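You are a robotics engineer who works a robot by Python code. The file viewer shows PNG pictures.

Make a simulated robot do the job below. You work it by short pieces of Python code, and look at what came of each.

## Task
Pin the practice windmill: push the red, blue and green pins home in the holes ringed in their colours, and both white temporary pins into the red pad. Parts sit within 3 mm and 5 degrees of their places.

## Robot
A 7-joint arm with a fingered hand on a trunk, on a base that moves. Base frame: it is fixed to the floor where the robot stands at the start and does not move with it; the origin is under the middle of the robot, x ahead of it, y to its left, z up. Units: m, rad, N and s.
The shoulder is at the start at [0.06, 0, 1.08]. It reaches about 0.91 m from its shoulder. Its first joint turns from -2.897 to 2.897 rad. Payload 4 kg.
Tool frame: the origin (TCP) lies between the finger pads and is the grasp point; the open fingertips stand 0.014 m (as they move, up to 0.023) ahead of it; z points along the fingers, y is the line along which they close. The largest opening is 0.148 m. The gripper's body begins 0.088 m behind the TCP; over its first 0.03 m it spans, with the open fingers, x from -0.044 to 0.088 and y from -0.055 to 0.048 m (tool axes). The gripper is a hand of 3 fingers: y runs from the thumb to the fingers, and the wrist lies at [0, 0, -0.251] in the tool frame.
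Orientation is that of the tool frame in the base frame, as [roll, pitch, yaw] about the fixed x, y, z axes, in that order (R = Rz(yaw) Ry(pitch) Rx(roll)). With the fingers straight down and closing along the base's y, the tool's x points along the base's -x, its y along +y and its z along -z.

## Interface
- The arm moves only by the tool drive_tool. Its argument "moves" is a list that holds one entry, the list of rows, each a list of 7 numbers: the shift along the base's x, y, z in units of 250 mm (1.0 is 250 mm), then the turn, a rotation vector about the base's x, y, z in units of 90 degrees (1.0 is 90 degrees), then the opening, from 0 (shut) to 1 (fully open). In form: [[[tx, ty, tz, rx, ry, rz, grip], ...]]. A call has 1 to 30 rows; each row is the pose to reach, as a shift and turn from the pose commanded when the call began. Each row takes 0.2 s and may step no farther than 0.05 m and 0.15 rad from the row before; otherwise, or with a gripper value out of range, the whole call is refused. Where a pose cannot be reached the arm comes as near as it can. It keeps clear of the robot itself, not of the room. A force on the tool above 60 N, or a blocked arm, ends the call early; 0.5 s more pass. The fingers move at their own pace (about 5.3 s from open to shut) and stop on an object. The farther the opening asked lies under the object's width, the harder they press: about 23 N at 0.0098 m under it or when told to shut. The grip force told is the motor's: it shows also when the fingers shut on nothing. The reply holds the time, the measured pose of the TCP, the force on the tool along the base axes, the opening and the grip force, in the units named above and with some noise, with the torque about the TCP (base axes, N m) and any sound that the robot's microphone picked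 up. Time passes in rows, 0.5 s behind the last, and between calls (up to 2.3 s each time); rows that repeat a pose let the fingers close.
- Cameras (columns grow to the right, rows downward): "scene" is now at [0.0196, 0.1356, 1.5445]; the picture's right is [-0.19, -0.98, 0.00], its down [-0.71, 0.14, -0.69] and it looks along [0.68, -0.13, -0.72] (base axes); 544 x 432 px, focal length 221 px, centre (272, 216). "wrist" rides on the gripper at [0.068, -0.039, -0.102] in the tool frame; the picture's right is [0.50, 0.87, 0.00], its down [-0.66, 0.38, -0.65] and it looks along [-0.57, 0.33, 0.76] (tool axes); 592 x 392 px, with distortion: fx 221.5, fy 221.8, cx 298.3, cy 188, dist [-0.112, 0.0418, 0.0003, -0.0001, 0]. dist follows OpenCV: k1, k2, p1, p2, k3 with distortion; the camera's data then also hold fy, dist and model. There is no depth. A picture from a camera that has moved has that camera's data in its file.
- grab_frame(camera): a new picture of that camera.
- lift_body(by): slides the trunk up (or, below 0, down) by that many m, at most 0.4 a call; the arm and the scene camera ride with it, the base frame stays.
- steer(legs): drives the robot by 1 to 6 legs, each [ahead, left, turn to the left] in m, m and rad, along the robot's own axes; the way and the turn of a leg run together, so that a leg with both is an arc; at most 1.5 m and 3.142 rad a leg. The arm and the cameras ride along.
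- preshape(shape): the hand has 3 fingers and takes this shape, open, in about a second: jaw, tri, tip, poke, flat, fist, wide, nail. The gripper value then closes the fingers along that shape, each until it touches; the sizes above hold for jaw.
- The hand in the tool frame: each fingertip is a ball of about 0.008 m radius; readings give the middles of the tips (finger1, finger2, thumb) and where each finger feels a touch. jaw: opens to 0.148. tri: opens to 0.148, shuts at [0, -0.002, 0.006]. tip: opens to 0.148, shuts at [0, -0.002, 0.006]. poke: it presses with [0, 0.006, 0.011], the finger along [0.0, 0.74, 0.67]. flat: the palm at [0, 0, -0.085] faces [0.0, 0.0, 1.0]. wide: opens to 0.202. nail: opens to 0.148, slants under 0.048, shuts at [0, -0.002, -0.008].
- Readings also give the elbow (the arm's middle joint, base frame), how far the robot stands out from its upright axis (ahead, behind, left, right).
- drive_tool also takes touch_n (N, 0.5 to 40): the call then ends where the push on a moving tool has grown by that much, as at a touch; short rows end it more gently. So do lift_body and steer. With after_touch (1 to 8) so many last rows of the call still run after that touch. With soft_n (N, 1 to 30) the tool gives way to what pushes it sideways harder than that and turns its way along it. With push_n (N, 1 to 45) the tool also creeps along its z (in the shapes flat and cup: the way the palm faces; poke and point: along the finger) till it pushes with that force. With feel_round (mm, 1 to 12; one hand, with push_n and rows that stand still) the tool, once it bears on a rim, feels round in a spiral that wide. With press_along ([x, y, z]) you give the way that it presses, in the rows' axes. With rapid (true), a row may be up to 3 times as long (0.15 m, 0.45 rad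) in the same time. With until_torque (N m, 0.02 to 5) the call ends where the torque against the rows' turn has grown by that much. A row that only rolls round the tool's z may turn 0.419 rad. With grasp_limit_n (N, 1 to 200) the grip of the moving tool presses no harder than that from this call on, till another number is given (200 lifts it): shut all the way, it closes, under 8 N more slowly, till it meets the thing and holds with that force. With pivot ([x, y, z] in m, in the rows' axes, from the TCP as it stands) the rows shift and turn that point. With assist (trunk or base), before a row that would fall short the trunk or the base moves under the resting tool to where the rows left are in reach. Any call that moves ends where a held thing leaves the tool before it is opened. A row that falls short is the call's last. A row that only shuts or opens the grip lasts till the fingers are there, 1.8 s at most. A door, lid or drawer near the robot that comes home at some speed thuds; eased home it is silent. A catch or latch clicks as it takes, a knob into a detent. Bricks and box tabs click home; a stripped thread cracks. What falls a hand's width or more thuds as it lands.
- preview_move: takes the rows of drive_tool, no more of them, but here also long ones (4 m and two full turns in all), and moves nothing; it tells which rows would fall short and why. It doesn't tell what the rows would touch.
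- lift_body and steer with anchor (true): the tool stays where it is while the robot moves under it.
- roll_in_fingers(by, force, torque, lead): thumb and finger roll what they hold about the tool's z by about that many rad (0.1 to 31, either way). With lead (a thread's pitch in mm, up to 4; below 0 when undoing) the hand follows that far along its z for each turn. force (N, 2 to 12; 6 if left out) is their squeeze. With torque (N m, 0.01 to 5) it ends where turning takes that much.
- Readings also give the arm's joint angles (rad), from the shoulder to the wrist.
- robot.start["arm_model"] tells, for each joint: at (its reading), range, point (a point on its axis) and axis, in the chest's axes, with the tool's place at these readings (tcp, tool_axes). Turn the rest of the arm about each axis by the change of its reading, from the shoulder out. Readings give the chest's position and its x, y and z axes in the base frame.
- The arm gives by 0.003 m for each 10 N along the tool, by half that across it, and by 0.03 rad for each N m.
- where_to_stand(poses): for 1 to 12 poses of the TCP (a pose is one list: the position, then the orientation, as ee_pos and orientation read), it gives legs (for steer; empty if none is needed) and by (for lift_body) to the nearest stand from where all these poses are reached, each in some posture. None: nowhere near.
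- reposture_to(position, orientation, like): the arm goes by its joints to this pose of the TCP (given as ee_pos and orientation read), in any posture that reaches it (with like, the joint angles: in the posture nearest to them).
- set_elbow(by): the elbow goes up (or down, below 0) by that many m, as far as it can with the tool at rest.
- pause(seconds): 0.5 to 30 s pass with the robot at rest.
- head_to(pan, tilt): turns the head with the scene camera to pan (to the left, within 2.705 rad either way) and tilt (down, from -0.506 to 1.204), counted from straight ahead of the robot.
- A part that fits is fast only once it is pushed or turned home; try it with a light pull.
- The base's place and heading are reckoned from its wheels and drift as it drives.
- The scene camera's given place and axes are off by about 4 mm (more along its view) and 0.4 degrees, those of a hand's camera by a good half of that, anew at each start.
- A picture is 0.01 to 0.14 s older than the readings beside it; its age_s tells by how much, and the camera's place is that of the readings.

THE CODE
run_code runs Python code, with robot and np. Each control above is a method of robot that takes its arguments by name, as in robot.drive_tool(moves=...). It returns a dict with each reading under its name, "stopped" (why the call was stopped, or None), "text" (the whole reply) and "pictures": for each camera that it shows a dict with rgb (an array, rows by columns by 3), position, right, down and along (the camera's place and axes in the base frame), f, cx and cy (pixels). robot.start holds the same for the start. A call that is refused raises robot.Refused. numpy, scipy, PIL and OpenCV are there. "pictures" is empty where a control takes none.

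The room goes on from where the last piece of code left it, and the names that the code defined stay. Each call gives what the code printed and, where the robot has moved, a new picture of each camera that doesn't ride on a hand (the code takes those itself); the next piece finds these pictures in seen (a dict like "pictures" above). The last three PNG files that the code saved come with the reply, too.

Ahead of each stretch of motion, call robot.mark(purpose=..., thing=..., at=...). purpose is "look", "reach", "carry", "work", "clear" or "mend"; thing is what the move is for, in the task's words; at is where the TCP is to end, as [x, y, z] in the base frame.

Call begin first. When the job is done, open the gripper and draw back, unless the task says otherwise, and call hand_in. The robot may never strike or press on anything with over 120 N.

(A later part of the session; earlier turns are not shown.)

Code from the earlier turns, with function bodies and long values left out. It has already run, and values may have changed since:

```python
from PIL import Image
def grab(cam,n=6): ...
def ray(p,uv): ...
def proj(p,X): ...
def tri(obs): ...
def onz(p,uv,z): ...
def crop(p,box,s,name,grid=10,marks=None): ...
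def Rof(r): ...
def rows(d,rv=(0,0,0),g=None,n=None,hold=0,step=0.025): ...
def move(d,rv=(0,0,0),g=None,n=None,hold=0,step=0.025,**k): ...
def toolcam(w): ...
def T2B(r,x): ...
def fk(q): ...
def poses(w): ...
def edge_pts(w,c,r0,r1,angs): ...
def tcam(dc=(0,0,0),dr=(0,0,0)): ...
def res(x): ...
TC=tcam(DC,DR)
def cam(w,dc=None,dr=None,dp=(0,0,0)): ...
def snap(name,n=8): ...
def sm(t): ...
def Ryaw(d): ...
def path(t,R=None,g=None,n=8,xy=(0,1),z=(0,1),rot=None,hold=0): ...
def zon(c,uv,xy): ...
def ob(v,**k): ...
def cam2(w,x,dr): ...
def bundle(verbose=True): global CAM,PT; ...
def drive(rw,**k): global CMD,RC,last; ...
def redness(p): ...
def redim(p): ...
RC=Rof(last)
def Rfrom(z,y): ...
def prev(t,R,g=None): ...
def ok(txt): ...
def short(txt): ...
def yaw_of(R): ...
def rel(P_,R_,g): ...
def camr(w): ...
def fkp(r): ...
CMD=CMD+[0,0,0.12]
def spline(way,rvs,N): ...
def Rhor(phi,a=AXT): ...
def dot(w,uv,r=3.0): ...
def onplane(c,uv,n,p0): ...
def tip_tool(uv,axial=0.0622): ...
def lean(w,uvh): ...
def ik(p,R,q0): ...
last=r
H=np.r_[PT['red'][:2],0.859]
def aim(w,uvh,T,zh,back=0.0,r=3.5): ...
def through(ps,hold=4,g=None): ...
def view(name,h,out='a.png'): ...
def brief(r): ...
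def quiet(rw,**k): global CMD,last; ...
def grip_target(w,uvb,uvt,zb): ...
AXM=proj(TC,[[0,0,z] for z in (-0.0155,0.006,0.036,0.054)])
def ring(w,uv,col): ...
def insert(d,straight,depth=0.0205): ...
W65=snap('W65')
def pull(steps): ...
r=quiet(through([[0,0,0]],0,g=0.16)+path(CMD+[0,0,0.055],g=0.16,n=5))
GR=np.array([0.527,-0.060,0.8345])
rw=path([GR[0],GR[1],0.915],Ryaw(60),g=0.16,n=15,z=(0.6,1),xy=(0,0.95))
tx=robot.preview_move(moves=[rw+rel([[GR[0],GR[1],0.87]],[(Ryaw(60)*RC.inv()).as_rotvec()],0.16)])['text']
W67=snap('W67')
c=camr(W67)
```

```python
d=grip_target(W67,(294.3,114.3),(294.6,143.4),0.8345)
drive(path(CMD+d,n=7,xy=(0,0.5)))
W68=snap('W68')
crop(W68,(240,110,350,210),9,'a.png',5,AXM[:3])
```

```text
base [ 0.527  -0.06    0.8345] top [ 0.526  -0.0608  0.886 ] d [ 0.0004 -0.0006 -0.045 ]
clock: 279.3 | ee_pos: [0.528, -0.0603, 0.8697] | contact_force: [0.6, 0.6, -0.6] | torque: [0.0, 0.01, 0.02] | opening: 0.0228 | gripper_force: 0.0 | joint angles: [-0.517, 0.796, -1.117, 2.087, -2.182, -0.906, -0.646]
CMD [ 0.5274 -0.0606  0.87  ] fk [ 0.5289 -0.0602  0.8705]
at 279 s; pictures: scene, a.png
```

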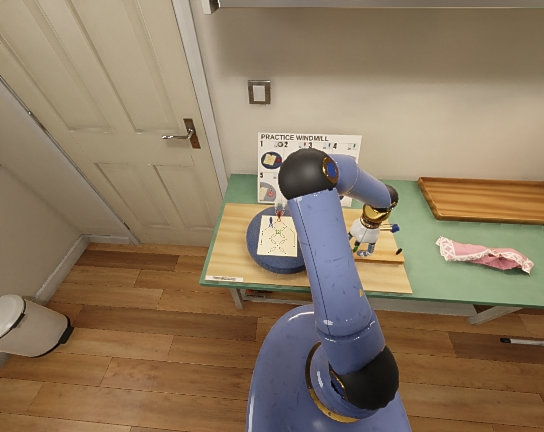

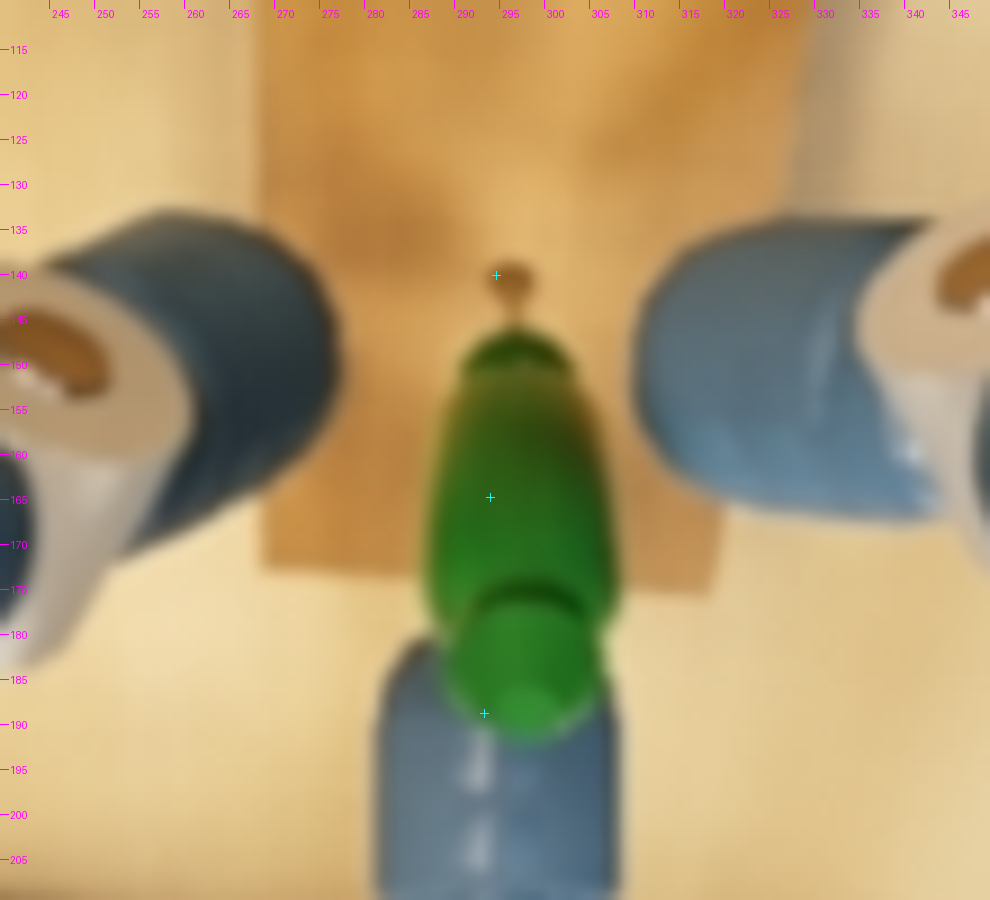

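```python
d=[-0.0018,0,0]
drive(through([d],0)+through([d],2,g=0.0),grasp_limit_n=5)
HG=np.r_[PT['green'][:2],0.859]
robot.mark(purpose='carry',thing='green pin',at=[HG[0],HG[1],0.894])
LIFT=[[0,0,z] for z in (0.002,0.007,0.014,0.022,0.030,0.042,0.058,0.075,0.090,0.10)]
if last['opening']>0.007: drive(through(LIFT,0))
W69=snap('W69')
crop(W69,(240,110,350,210),9,'a.png',5,AXM)
```

```text
clock: 281.0 | ee_pos: [0.5263, -0.0599, 0.8699] | contact_force: [1.9, 0.4, -0.7] | mean force: [1.13, 0.09, 0.12] | torque: [0.01, -0.01, -0.01] | opening: 0.0068 | gripper_force: 3.7 | touch: [[0.0049, 0.0039, 0.0061], [-0.0064, 0.0036, 0.0073], [0.0012, -0.0068, 0.0062]] | joint angles: [-0.518, 0.791, -1.119, 2.098, -2.182, -0.901, -0.653]
CMD [ 0.5256 -0.0606  0.87  ] fk [ 0.5254 -0.0606  0.8703]
at 281 s; pictures: scene, a.png
```

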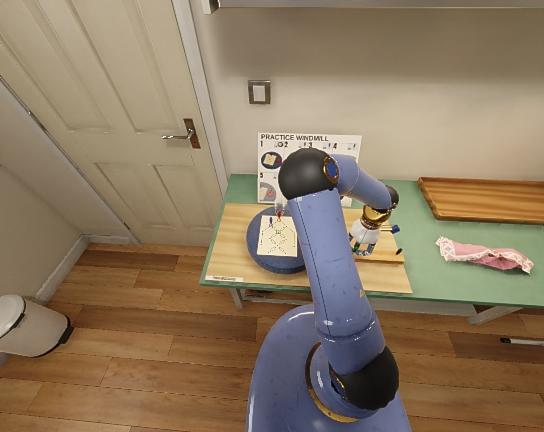

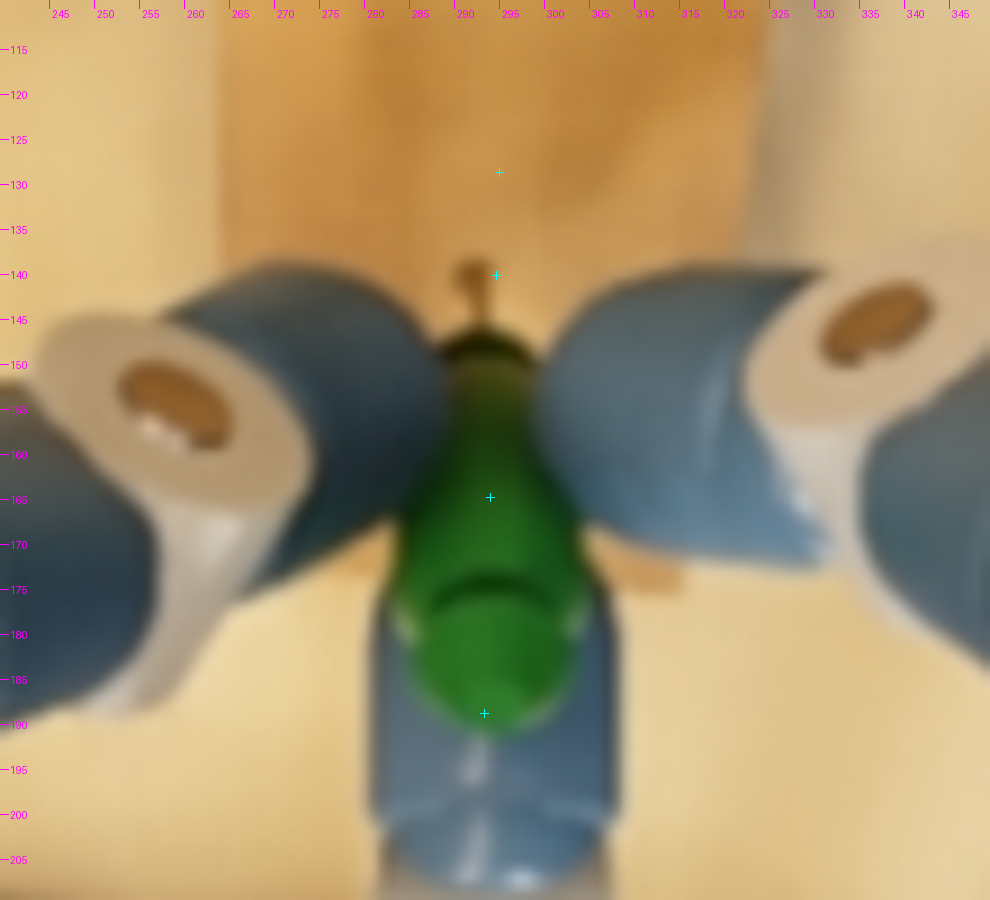

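```python
drive(through([[0.001,0,0]]+[np.array(p)+[0.001,0,0] for p in LIFT],0))
W70=snap('W70')
crop(W70,(240,110,350,210),9,'a.png',5,AXM)
```

```text
clock: 283.6 | ee_pos: [0.525, -0.0597, 0.9713] | contact_force: [-0.7, -0.6, -0.1] | torque: [0.02, 0.03, -0.01] | opening: 0.0069 | gripper_force: 3.2 | touch: [[0.0049, 0.0039, 0.0058], [-0.0055, 0.0034, 0.0079], [0.001, -0.0053, 0.0062]] | joint angles: [-0.691, 0.658, -1.375, 2.016, -2.402, -1.107, -0.499]
CMD [ 0.5266 -0.0606  0.97  ] fk [ 0.525  -0.0589  0.9709]
at 284 s; pictures: scene, a.png
```

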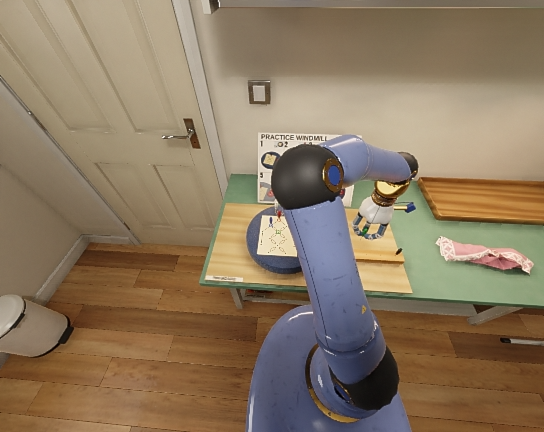

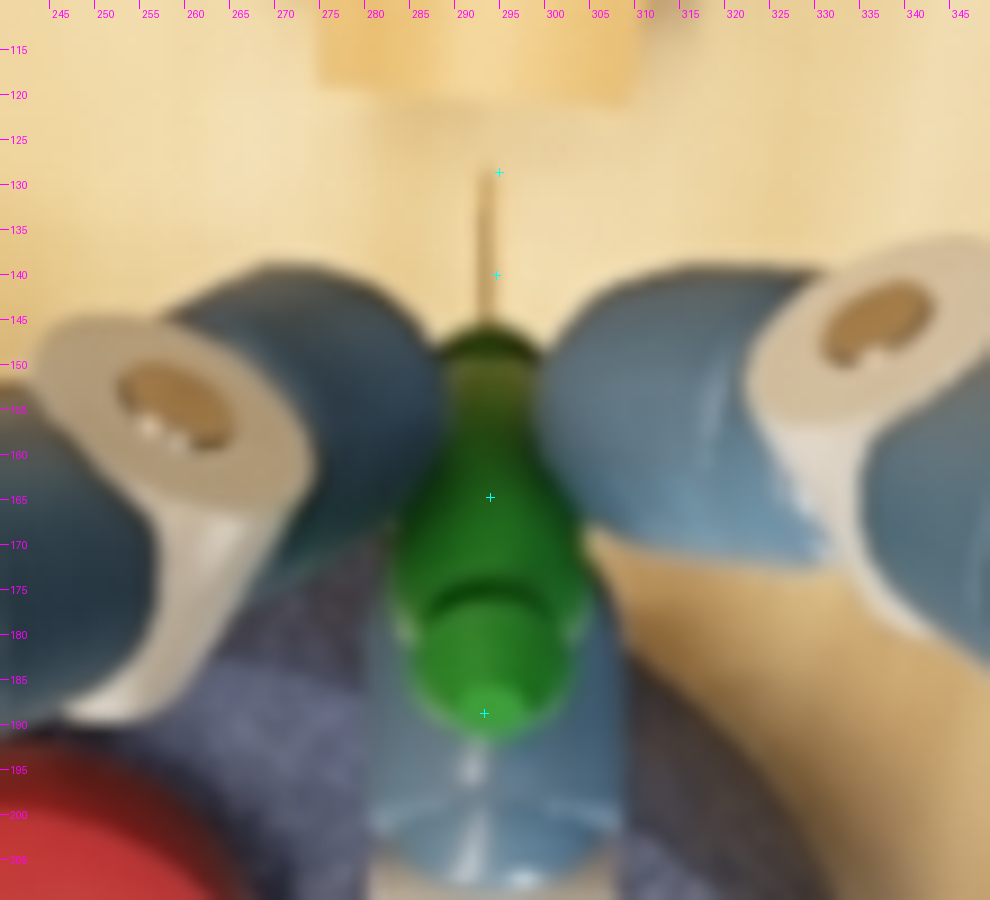

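```python
drive(path([HG[0],HG[1],0.930],n=20,xy=(0,0.88),z=(0.7,1)))
W71=snap('W71');c=camr(W71)
crop(W71,(240,100,350,210),9,'a.png',5,list(AXM)+[proj(c,HG)])
crop(W71,(275,110,315,155),20,'b.png',5)
```

```text
clock: 287.8 | ee_pos: [0.6055, 0.2111, 0.9292] | contact_force: [-1.1, -0.1, -0.7] | torque: [0.01, 0.02, 0.0] | opening: 0.0078 | gripper_force: 3.1 | touch: [[0.0054, 0.0039, 0.0049], [-0.0061, 0.0017, 0.0058], [0.0007, -0.0076, 0.0057]] | joint angles: [-1.117, 0.911, -1.251, 1.763, -2.204, -1.201, 0.108]
CMD [0.6068 0.2105 0.93  ] fk [0.6064 0.2106 0.9304]
at 288 s; pictures: scene, a.png, b.png
```

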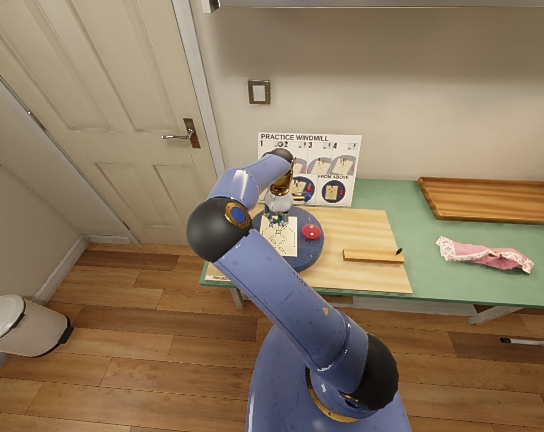

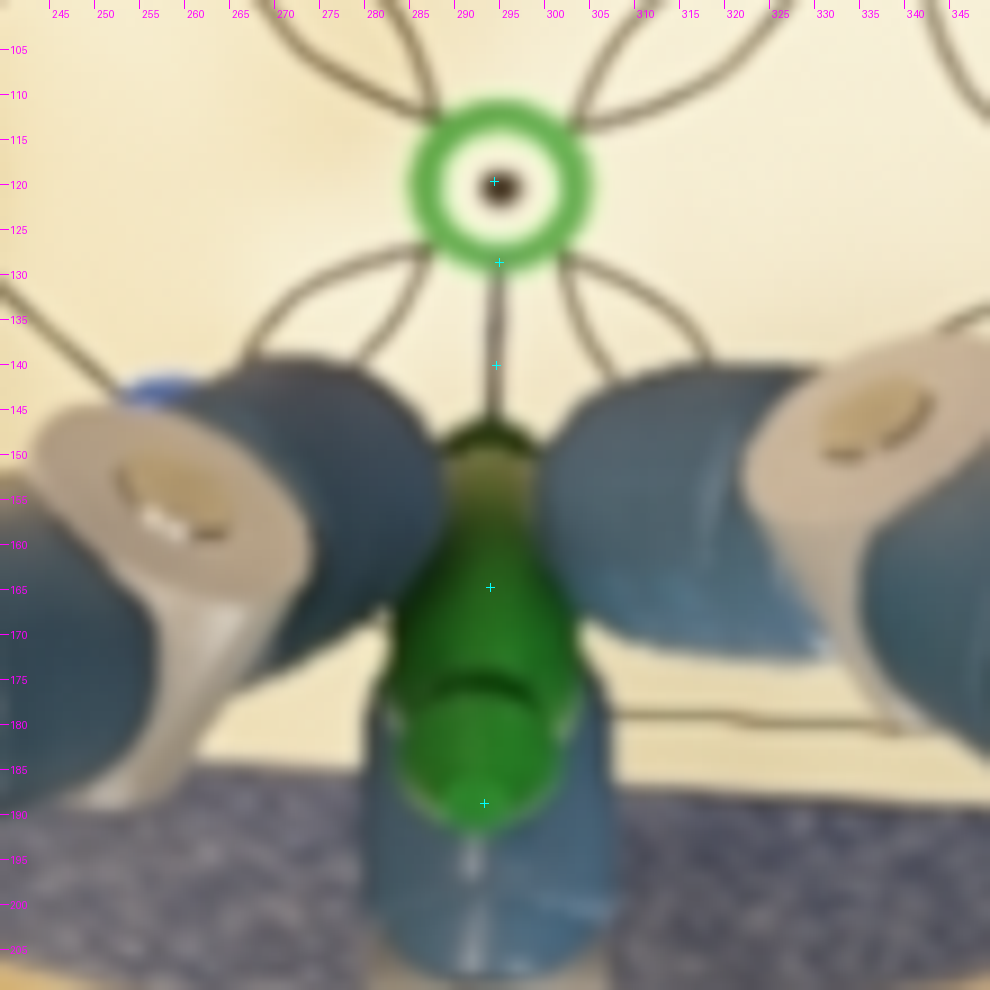

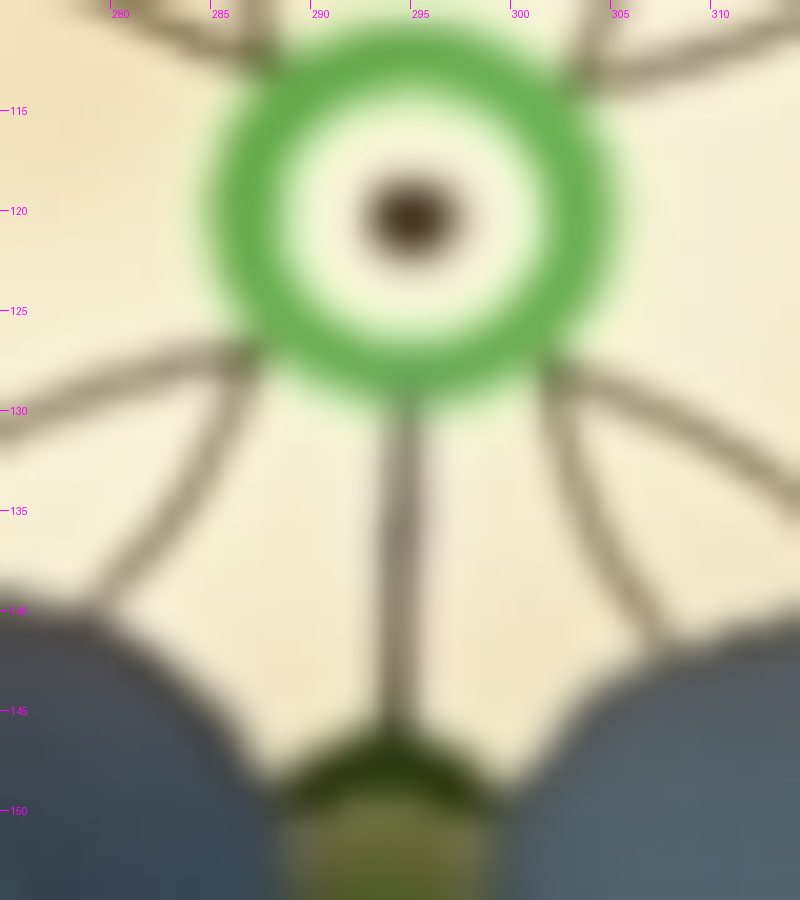

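```python
uvT=(294.8,128.8);T=onz(TC,uvT,0.054);print(T)
d=aim(W71,(295.1,120.4),T,0.859,0.002)
drive(path(CMD+d,n=5,xy=(0,0.6)))
W72=snap('W72');c=camr(W72)
crop(W72,(265,110,325,165),15,'a.png',5,[uvT])
d=aim(W72,proj(c,HG),T,0.859,0)
```

```text
[-0.0001 -0.0001  0.054 ]
hole px [295.1599 120.4763] tip px [294.8 128.8] hole [0.6061 0.2112 0.859 ] d [-0.0001 -0.0003 -0.0148]
clock: 289.3 | ee_pos: [0.6053, 0.2084, 0.9153] | contact_force: [-0.2, -0.6, 0.3] | torque: [-0.01, 0.03, 0.02] | opening: 0.008 | gripper_force: 3.5 | touch: [[0.0049, 0.0032, 0.0054], [-0.0061, 0.0034, 0.0067], [0.0012, -0.006, 0.0057]] | joint angles: [-1.107, 0.927, -1.227, 1.775, -2.183, -1.173, 0.093]
CMD [0.6066 0.2102 0.9152] fk [0.6067 0.2105 0.9166]
hole px [295.3336 129.2838] tip px [294.8 128.8] hole [0.6063 0.2117 0.859 ] d [-0.0004  0.0019 -0.003 ]
at 289 s; pictures: scene, a.png
```

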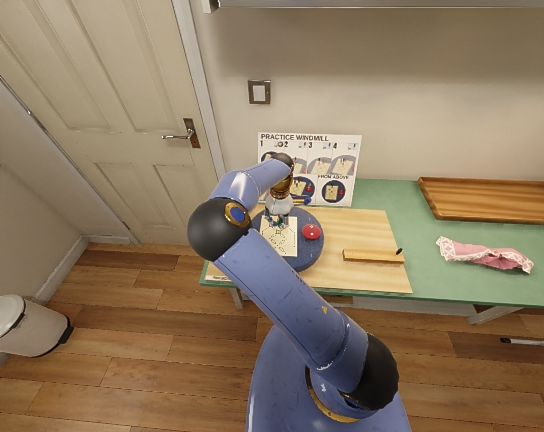

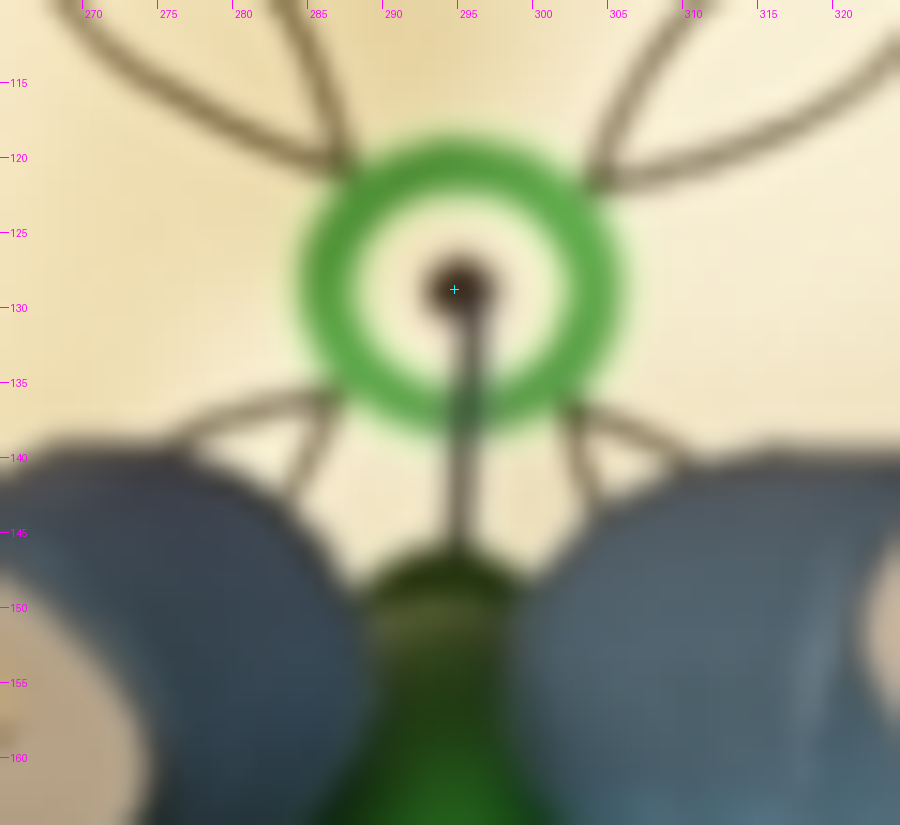

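```python
robot.mark(purpose='work',thing='green pin',at=[HG[0],HG[1],0.894])
r=insert([0.0006,0.0012,-0.0024],[-0.0007,0,0],0.0195)
W73=view('W73',HG)
```

```text
t 293.7 cmd [0.6061 0.2114 0.8961] fkz 0.8962 F [0.52, -0.32, 4.48] grip 4.8 snap stopped in row 20: the force on the tool changed by as much as was asked; the commanded pose now lies on the row's line, as far along as the tool got
hole px [294.3945 139.8747] tcp [0.6062 0.2113 0.8959] hole [0.6064 0.2117 0.859 ]
at 294 s; pictures: scene, a.png
```

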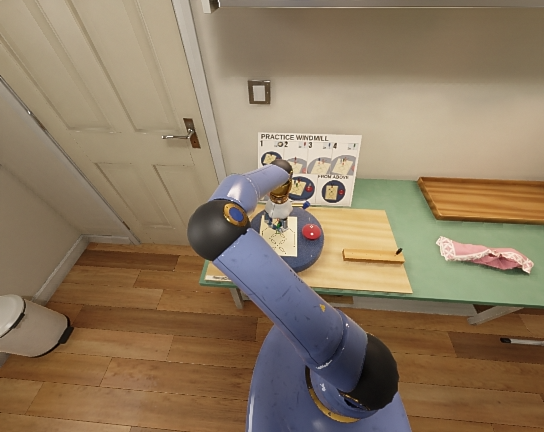

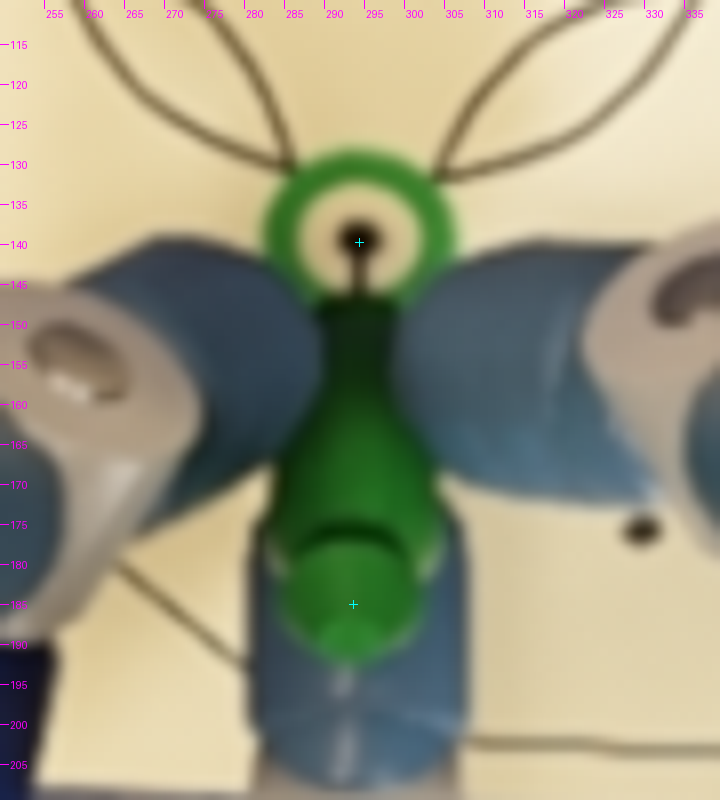

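```python
def pull(maxn=8,first=0.0008):
    dz=first;tot=0
    for i in range(maxn):
        r=quiet(through([[0,0,dz]],5));tot+=dz;f=r['mean force'][2]
        if r.get('heard') or f<-0.55: break
        dz=0.0005 if f<0.8 else 0.0004+f*0.0004
    return r,tot
r,tot=pull()
W74=view('W74',HG)
```

```text
t 294.9 cmd [0.6061 0.2114 0.8969] fkz 0.8968 F [0.3, -0.23, -0.4] grip 3.5 None None
t 296.2 cmd [0.6061 0.2114 0.8974] fkz 0.8968 F [0.14, -0.34, -0.57] grip 3.3 None None
hole px [294.513  139.2876] tcp [0.6061 0.2113 0.8962] hole [0.6062 0.2114 0.859 ]
at 296 s; pictures: scene, a.png
```

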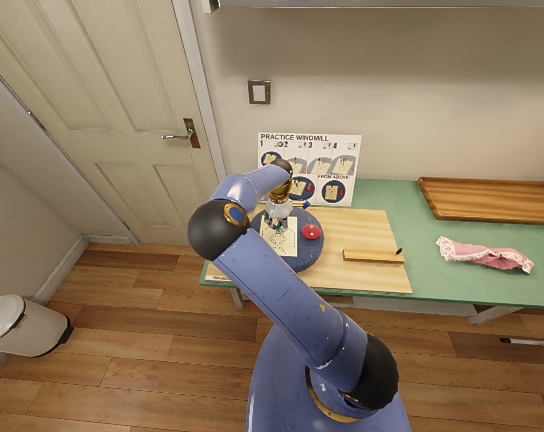

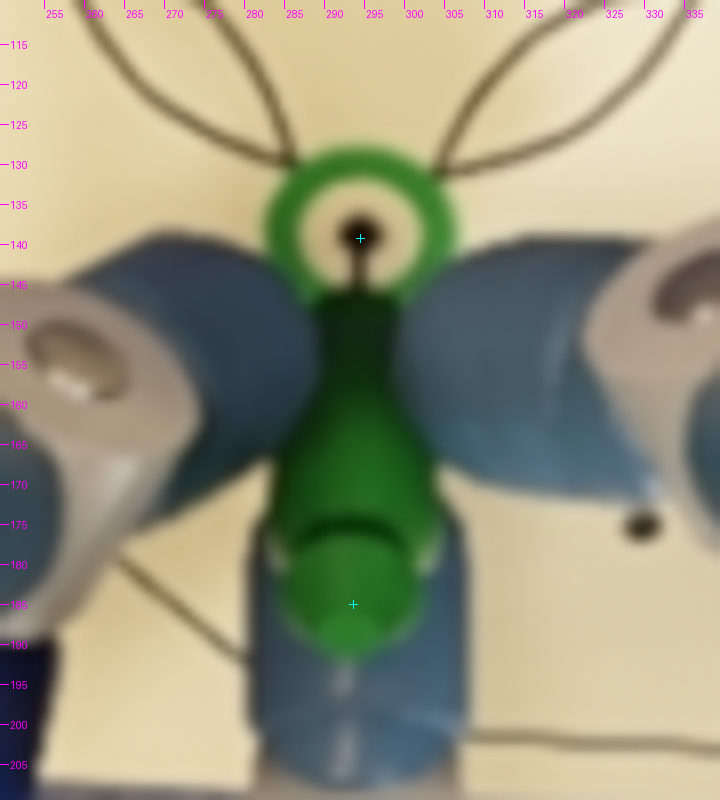

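```python
r=quiet(through([[0,0,0.0006]],6))
ob('W32',w1=(380,206.7),w2=(357.7,217.2));
W1P=onz(CAM['W32'],(380,206.7),0.8585);W2P=onz(CAM['W32'],(357.7,217.2),0.8585);print(W1P,W2P,onz(camr(W65),(257.5,182.5),0.8585))
if r['mean force'][2]<-0.55:
    r=quiet(through([[0,0,-0.0015],[0,0,-0.003]],3))
    robot.mark(purpose='clear',thing='green pin',at=[HG[0],HG[1],0.945])
    r=quiet(through([[0,0,0]],0,g=0.16)+path(CMD+[0,0,0.05],g=0.16,n=5))
    robot.mark(purpose='reach',thing='white temporary pin',at=[0.712,0.217,0.895])
    rw=path([0.712,0.2172,0.942],Ryaw(70),n=9)
    tx=robot.preview_move(moves=[rw+rel([[0.712,0.2172,0.895],[0.712,0.2172,0.99]],[(Ryaw(70)*RC.inv()).as_rotvec()]*2,0.16)])['text'];print(tx)
    if 'every row' in tx: drive(rw)
    W75=snap('W75');c=camr(W75)
    crop(W75,(250,55,420,175),7,'a.png',5,proj(c,[W1P+[0,0,z] for z in (0,0.0515)]+[W2P+[0,0,z] for z in (0,0.0515)]))
    crop(W75,(0,0,592,392),2,'b.png',50)
```

```text
t 297.7 cmd [0.6061 0.2114 0.898 ] fkz 0.8973 F [-0.09, -0.11, -1.5] grip 3.4 None None
[0.7141 0.2178 0.8585] [0.7106 0.1879 0.8585] [0.7123 0.2197 0.8585]
t 299.1 cmd [0.6061 0.2114 0.895 ] fkz 0.896 F [-0.06, -0.38, 3.27] grip 5.5 None None
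t 301.5 cmd [0.6061 0.2114 0.945 ] fkz 0.9441 F None grip 0.1 None None
every row is in reach
fingertips at the last pose, as now bent (base frame): [[0.697, 0.205, 0.982], [0.708, 0.237, 0.983], [0.73, 0.211, 0.982]]
clock: 303.6 | ee_pos: [0.7102, 0.2179, 0.9406] | contact_force: [0.3, 0.3, -1.3] | torque: [0.02, -0.04, 0.02] | opening: 0.0224 | gripper_force: 0.0 | joint angles: [-0.799, 1.045, -1.117, 1.243, -2.224, -1.367, 0.096]
CMD [0.712  0.2172 0.942 ] fk [0.7119 0.2165 0.9427]
at 304 s; pictures: scene, a.png, b.png
```

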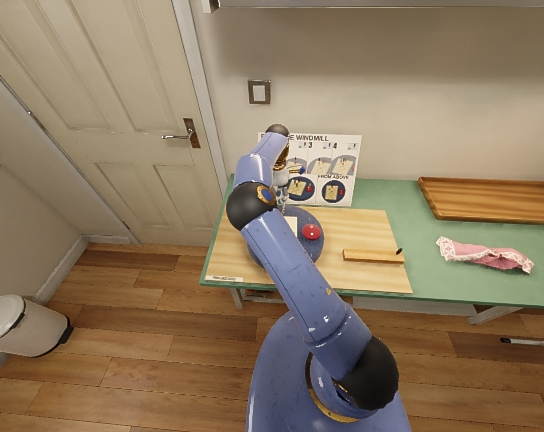

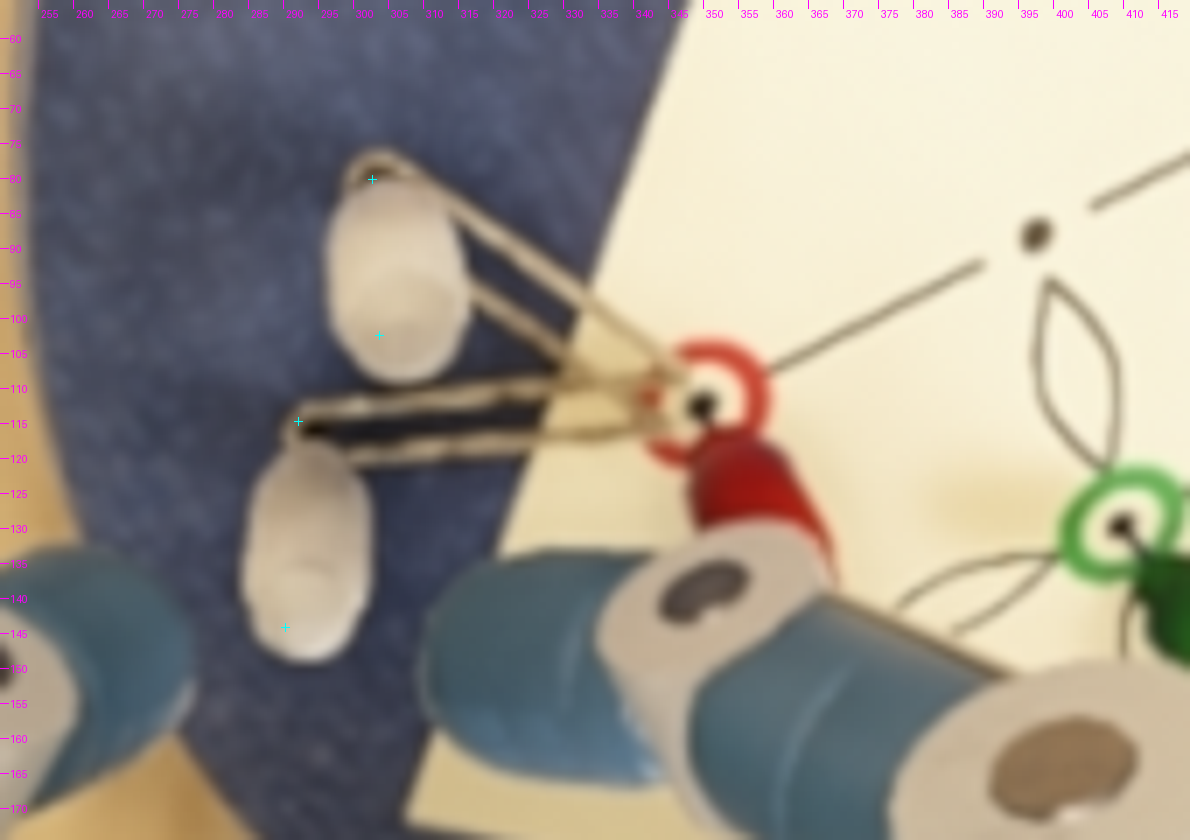

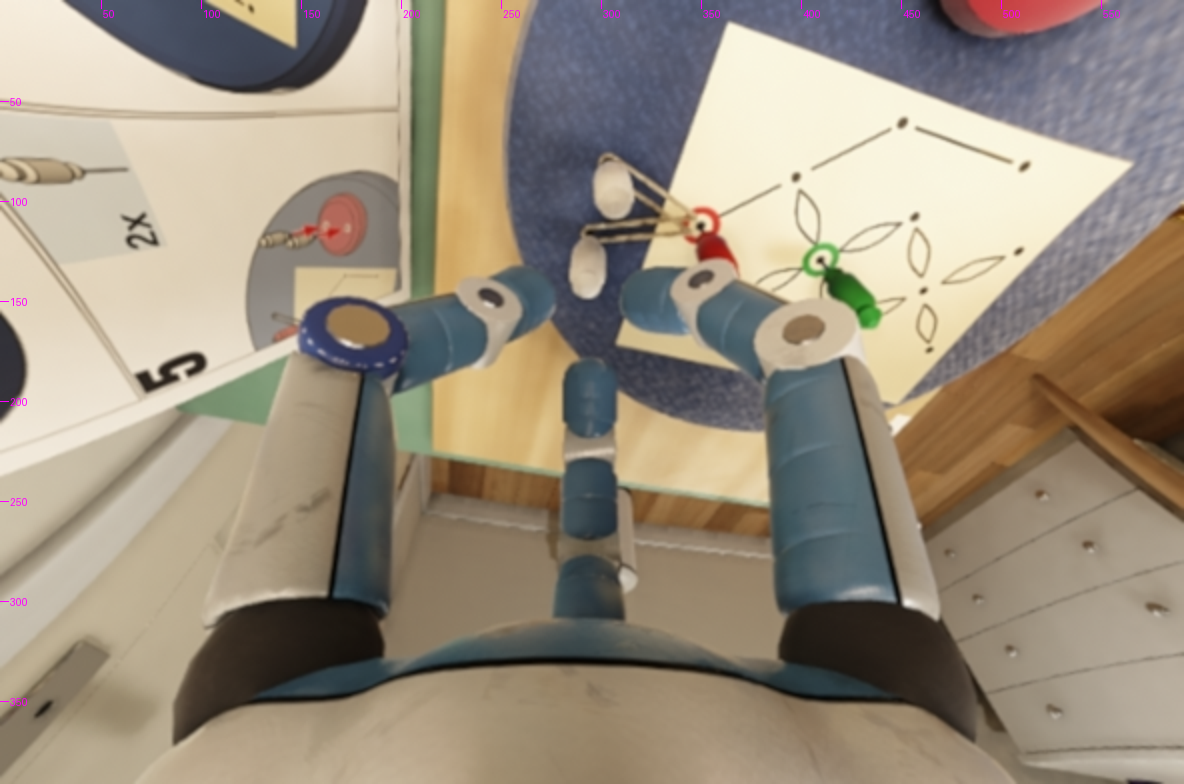

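```python
d=grip_target(W75,(294.3,116),(293.3,145.6),0.8585)
d2=grip_target(W75,(304,80.5),(307,104.5),0.8585);W2T=CMD+d2
drive(path(CMD+d,n=8,xy=(0,0.4)),touch_n=3)
W76=snap('W76')
crop(W76,(240,90,380,210),8,'a.png',5,AXM[:3])
```

```text
base [0.7121 0.2187 0.8585] top [0.7119 0.2185 0.91  ] d [ 0.0008  0.002  -0.0471]
base [0.7095 0.1881 0.8585] top [0.7084 0.1889 0.91  ] d [-0.0024 -0.0281 -0.0471]
clock: 306.0 | ee_pos: [0.7114, 0.2207, 0.8948] | contact_force: [1.1, 1.1, -0.8] | torque: [0.04, -0.02, 0.02] | opening: 0.0224 | gripper_force: 0.1 | joint angles: [-0.799, 1.105, -1.073, 1.283, -2.18, -1.281, 0.075]
CMD [0.7128 0.2192 0.8949] fk [0.7119 0.2199 0.8943]
at 306 s; pictures: scene, a.png
```

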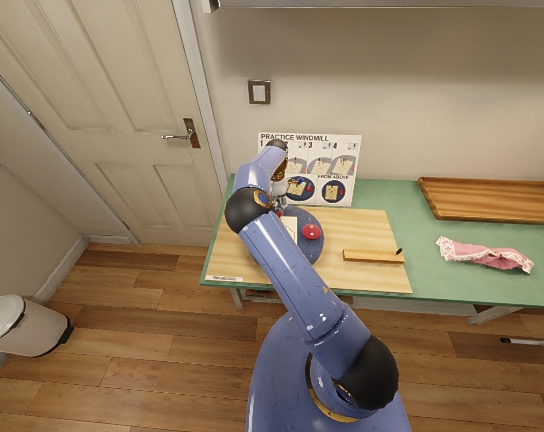

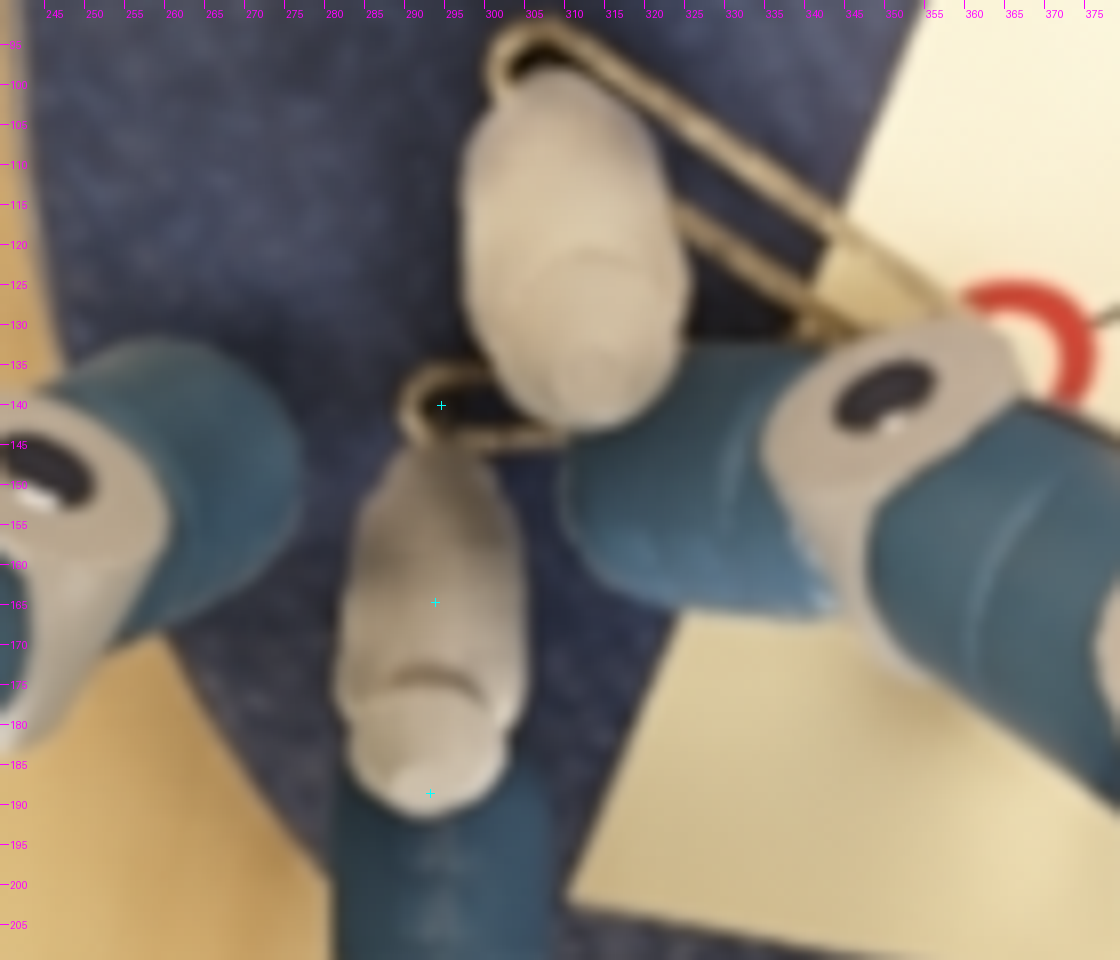

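```python
drive(through([[0,0,0]],2,g=0.0),grasp_limit_n=5)
P1=np.r_[PT['pad1'][:2],0.881];P2=np.r_[PT['pad2'][:2],0.881]
robot.mark(purpose='carry',thing='white temporary pin',at=[P2[0],P2[1],0.916])
if last['opening']>0.005: drive(through([[0,0,0.001],[0,0,0.003],[0,0,0.005]]+LIFT[1:],0))
W77=snap('W77')
crop(W77,(240,70,380,210),7,'a.png',5,AXM)
```

```text
clock: 307.8 | ee_pos: [0.7113, 0.2206, 0.8946] | contact_force: [0.1, 0.6, 0.7] | mean force: [-0.04, -0.12, 0.69] | torque: [0.0, 0.0, 0.01] | opening: 0.0094 | gripper_force: 3.8 | touch: [[0.0064, 0.003, 0.0063], [-0.0051, 0.0035, 0.0066], [-0.0002, -0.0064, 0.0054]] | joint angles: [-0.799, 1.105, -1.073, 1.283, -2.18, -1.281, 0.073]
CMD [0.7128 0.2192 0.8949] fk [0.7119 0.2199 0.8943]
clock: 310.6 | ee_pos: [0.7123, 0.2195, 0.9951] | contact_force: [1.0, 0.6, -0.1] | torque: [0.0, 0.02, 0.0] | opening: 0.0091 | gripper_force: 3.2 | touch: [[0.0059, 0.0027, 0.0056], [-0.0061, 0.003, 0.006], [0.0004, -0.0059, 0.0059]] | joint angles: [-0.778, 0.99, -1.14, 1.145, -2.272, -1.48, 0.145]
CMD [0.7128 0.2192 0.9949] fk [0.7127 0.2193 0.9956]
at 311 s; pictures: scene, a.png
```

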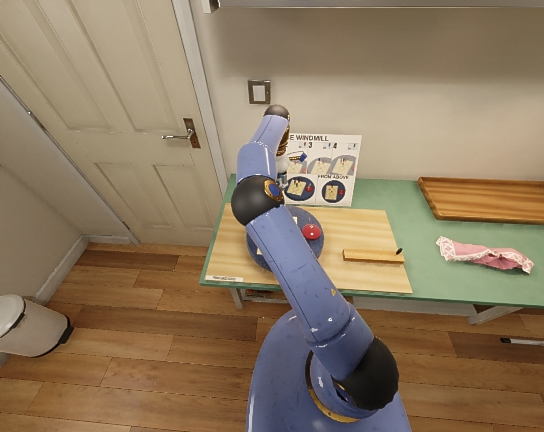

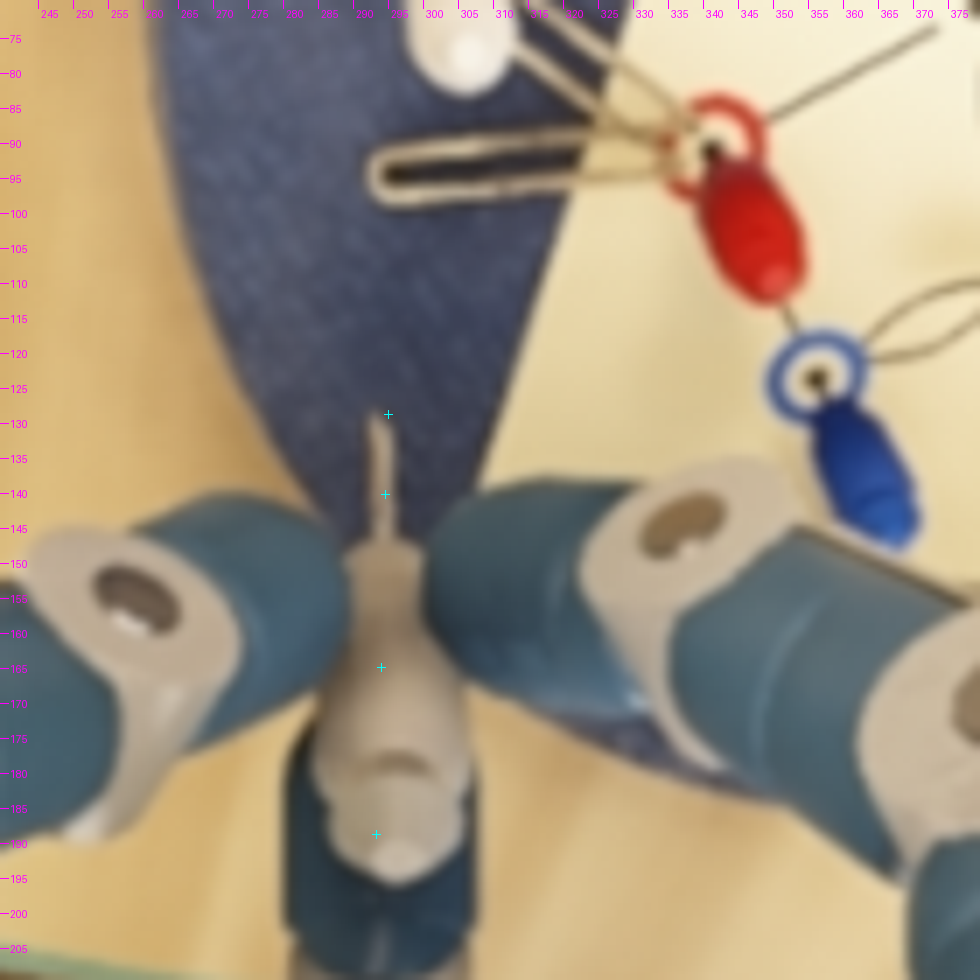

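```python
drive(path([P2[0],P2[1],0.956],n=16,xy=(0,0.88),z=(0.55,1)))
W78=snap('W78');c=camr(W78)
crop(W78,(240,100,350,210),9,'a.png',5,list(AXM)+[proj(c,P2),proj(c,P1)])
crop(W78,(275,110,315,155),20,'b.png',5)
```

```text
clock: 314.1 | ee_pos: [0.5798, 0.0912, 0.9541] | contact_force: [0.3, 0.2, -0.2] | torque: [-0.01, -0.01, 0.0] | opening: 0.0093 | gripper_force: 3.5 | touch: [[0.0051, 0.0033, 0.0062], [-0.0059, 0.0018, 0.0055], [-0.0002, -0.0062, 0.0062]] | joint angles: [-0.967, 0.749, -1.29, 1.915, -2.335, -1.134, -0.298]
CMD [0.5812 0.0895 0.956 ] fk [0.5807 0.0902 0.9548]
at 314 s; pictures: scene, a.png, b.png
```

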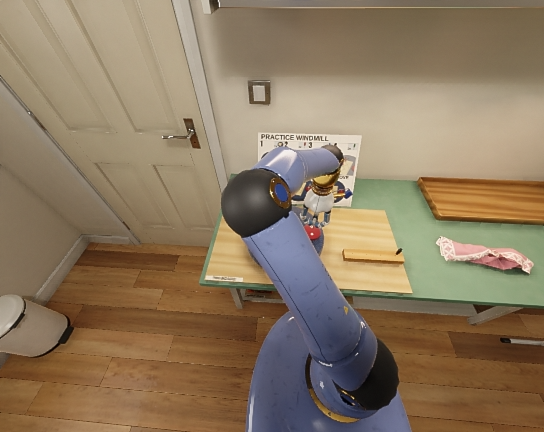

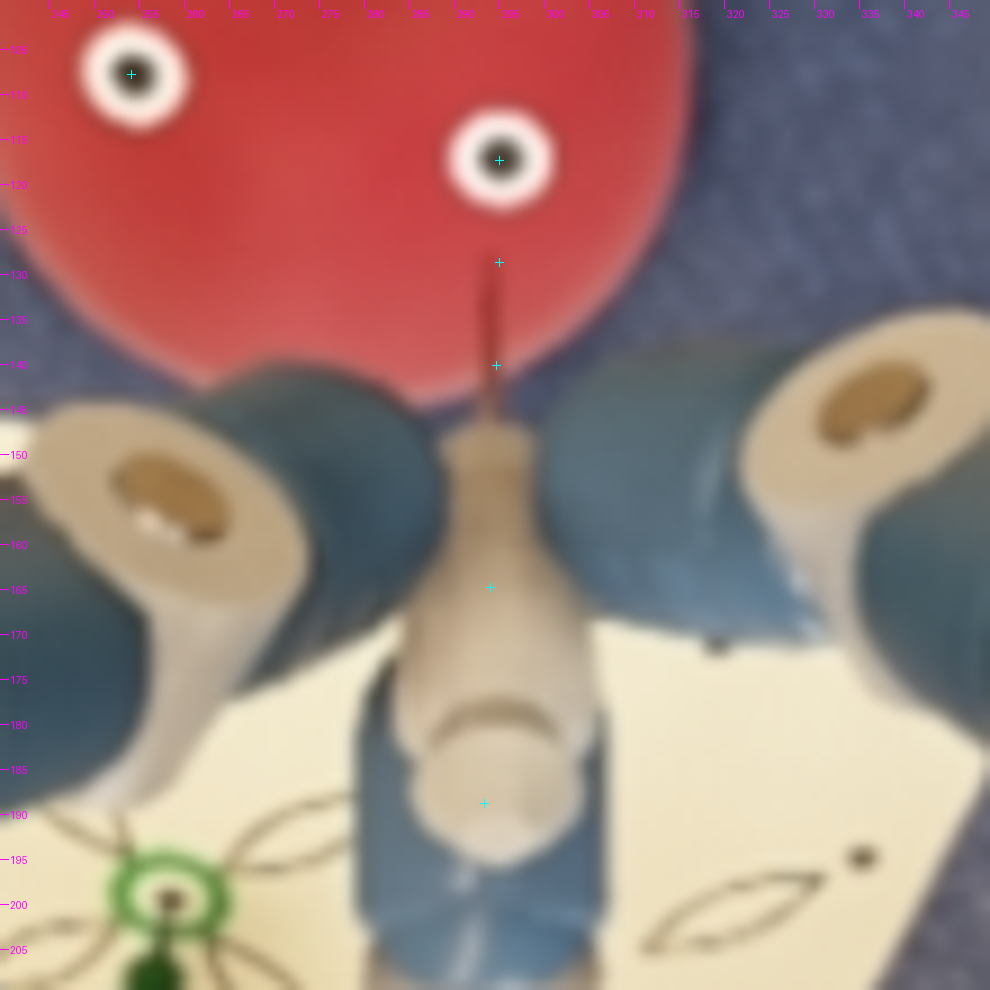

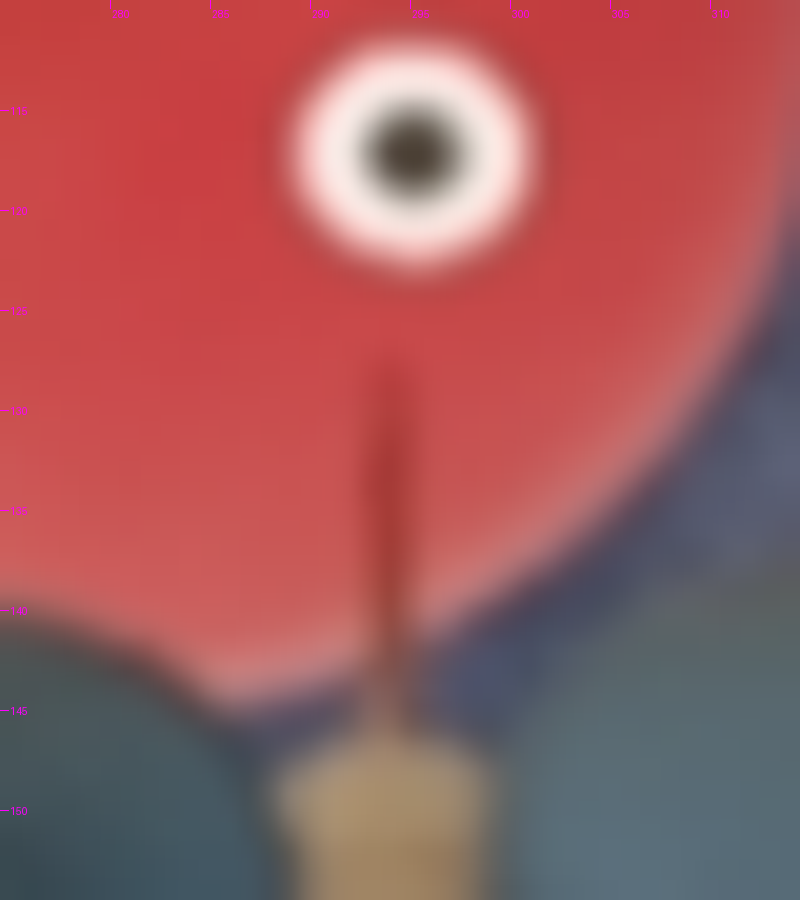

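```python
w=snap('W79');c=camr(w)
print(c['tcp'],proj(c,P2),proj(c,P1))
crop(w,(250,90,340,210),8,'a.png',5,list(AXM)+[proj(c,P2)])
Image.fromarray(w['rgb']).resize((1184,784),Image.BICUBIC).save('b.png')
```

```text
[0.5807 0.0904 0.9543] [294.9785 117.2827] [254.1311 107.7533]
at 314 s; pictures: a.png, b.png
```

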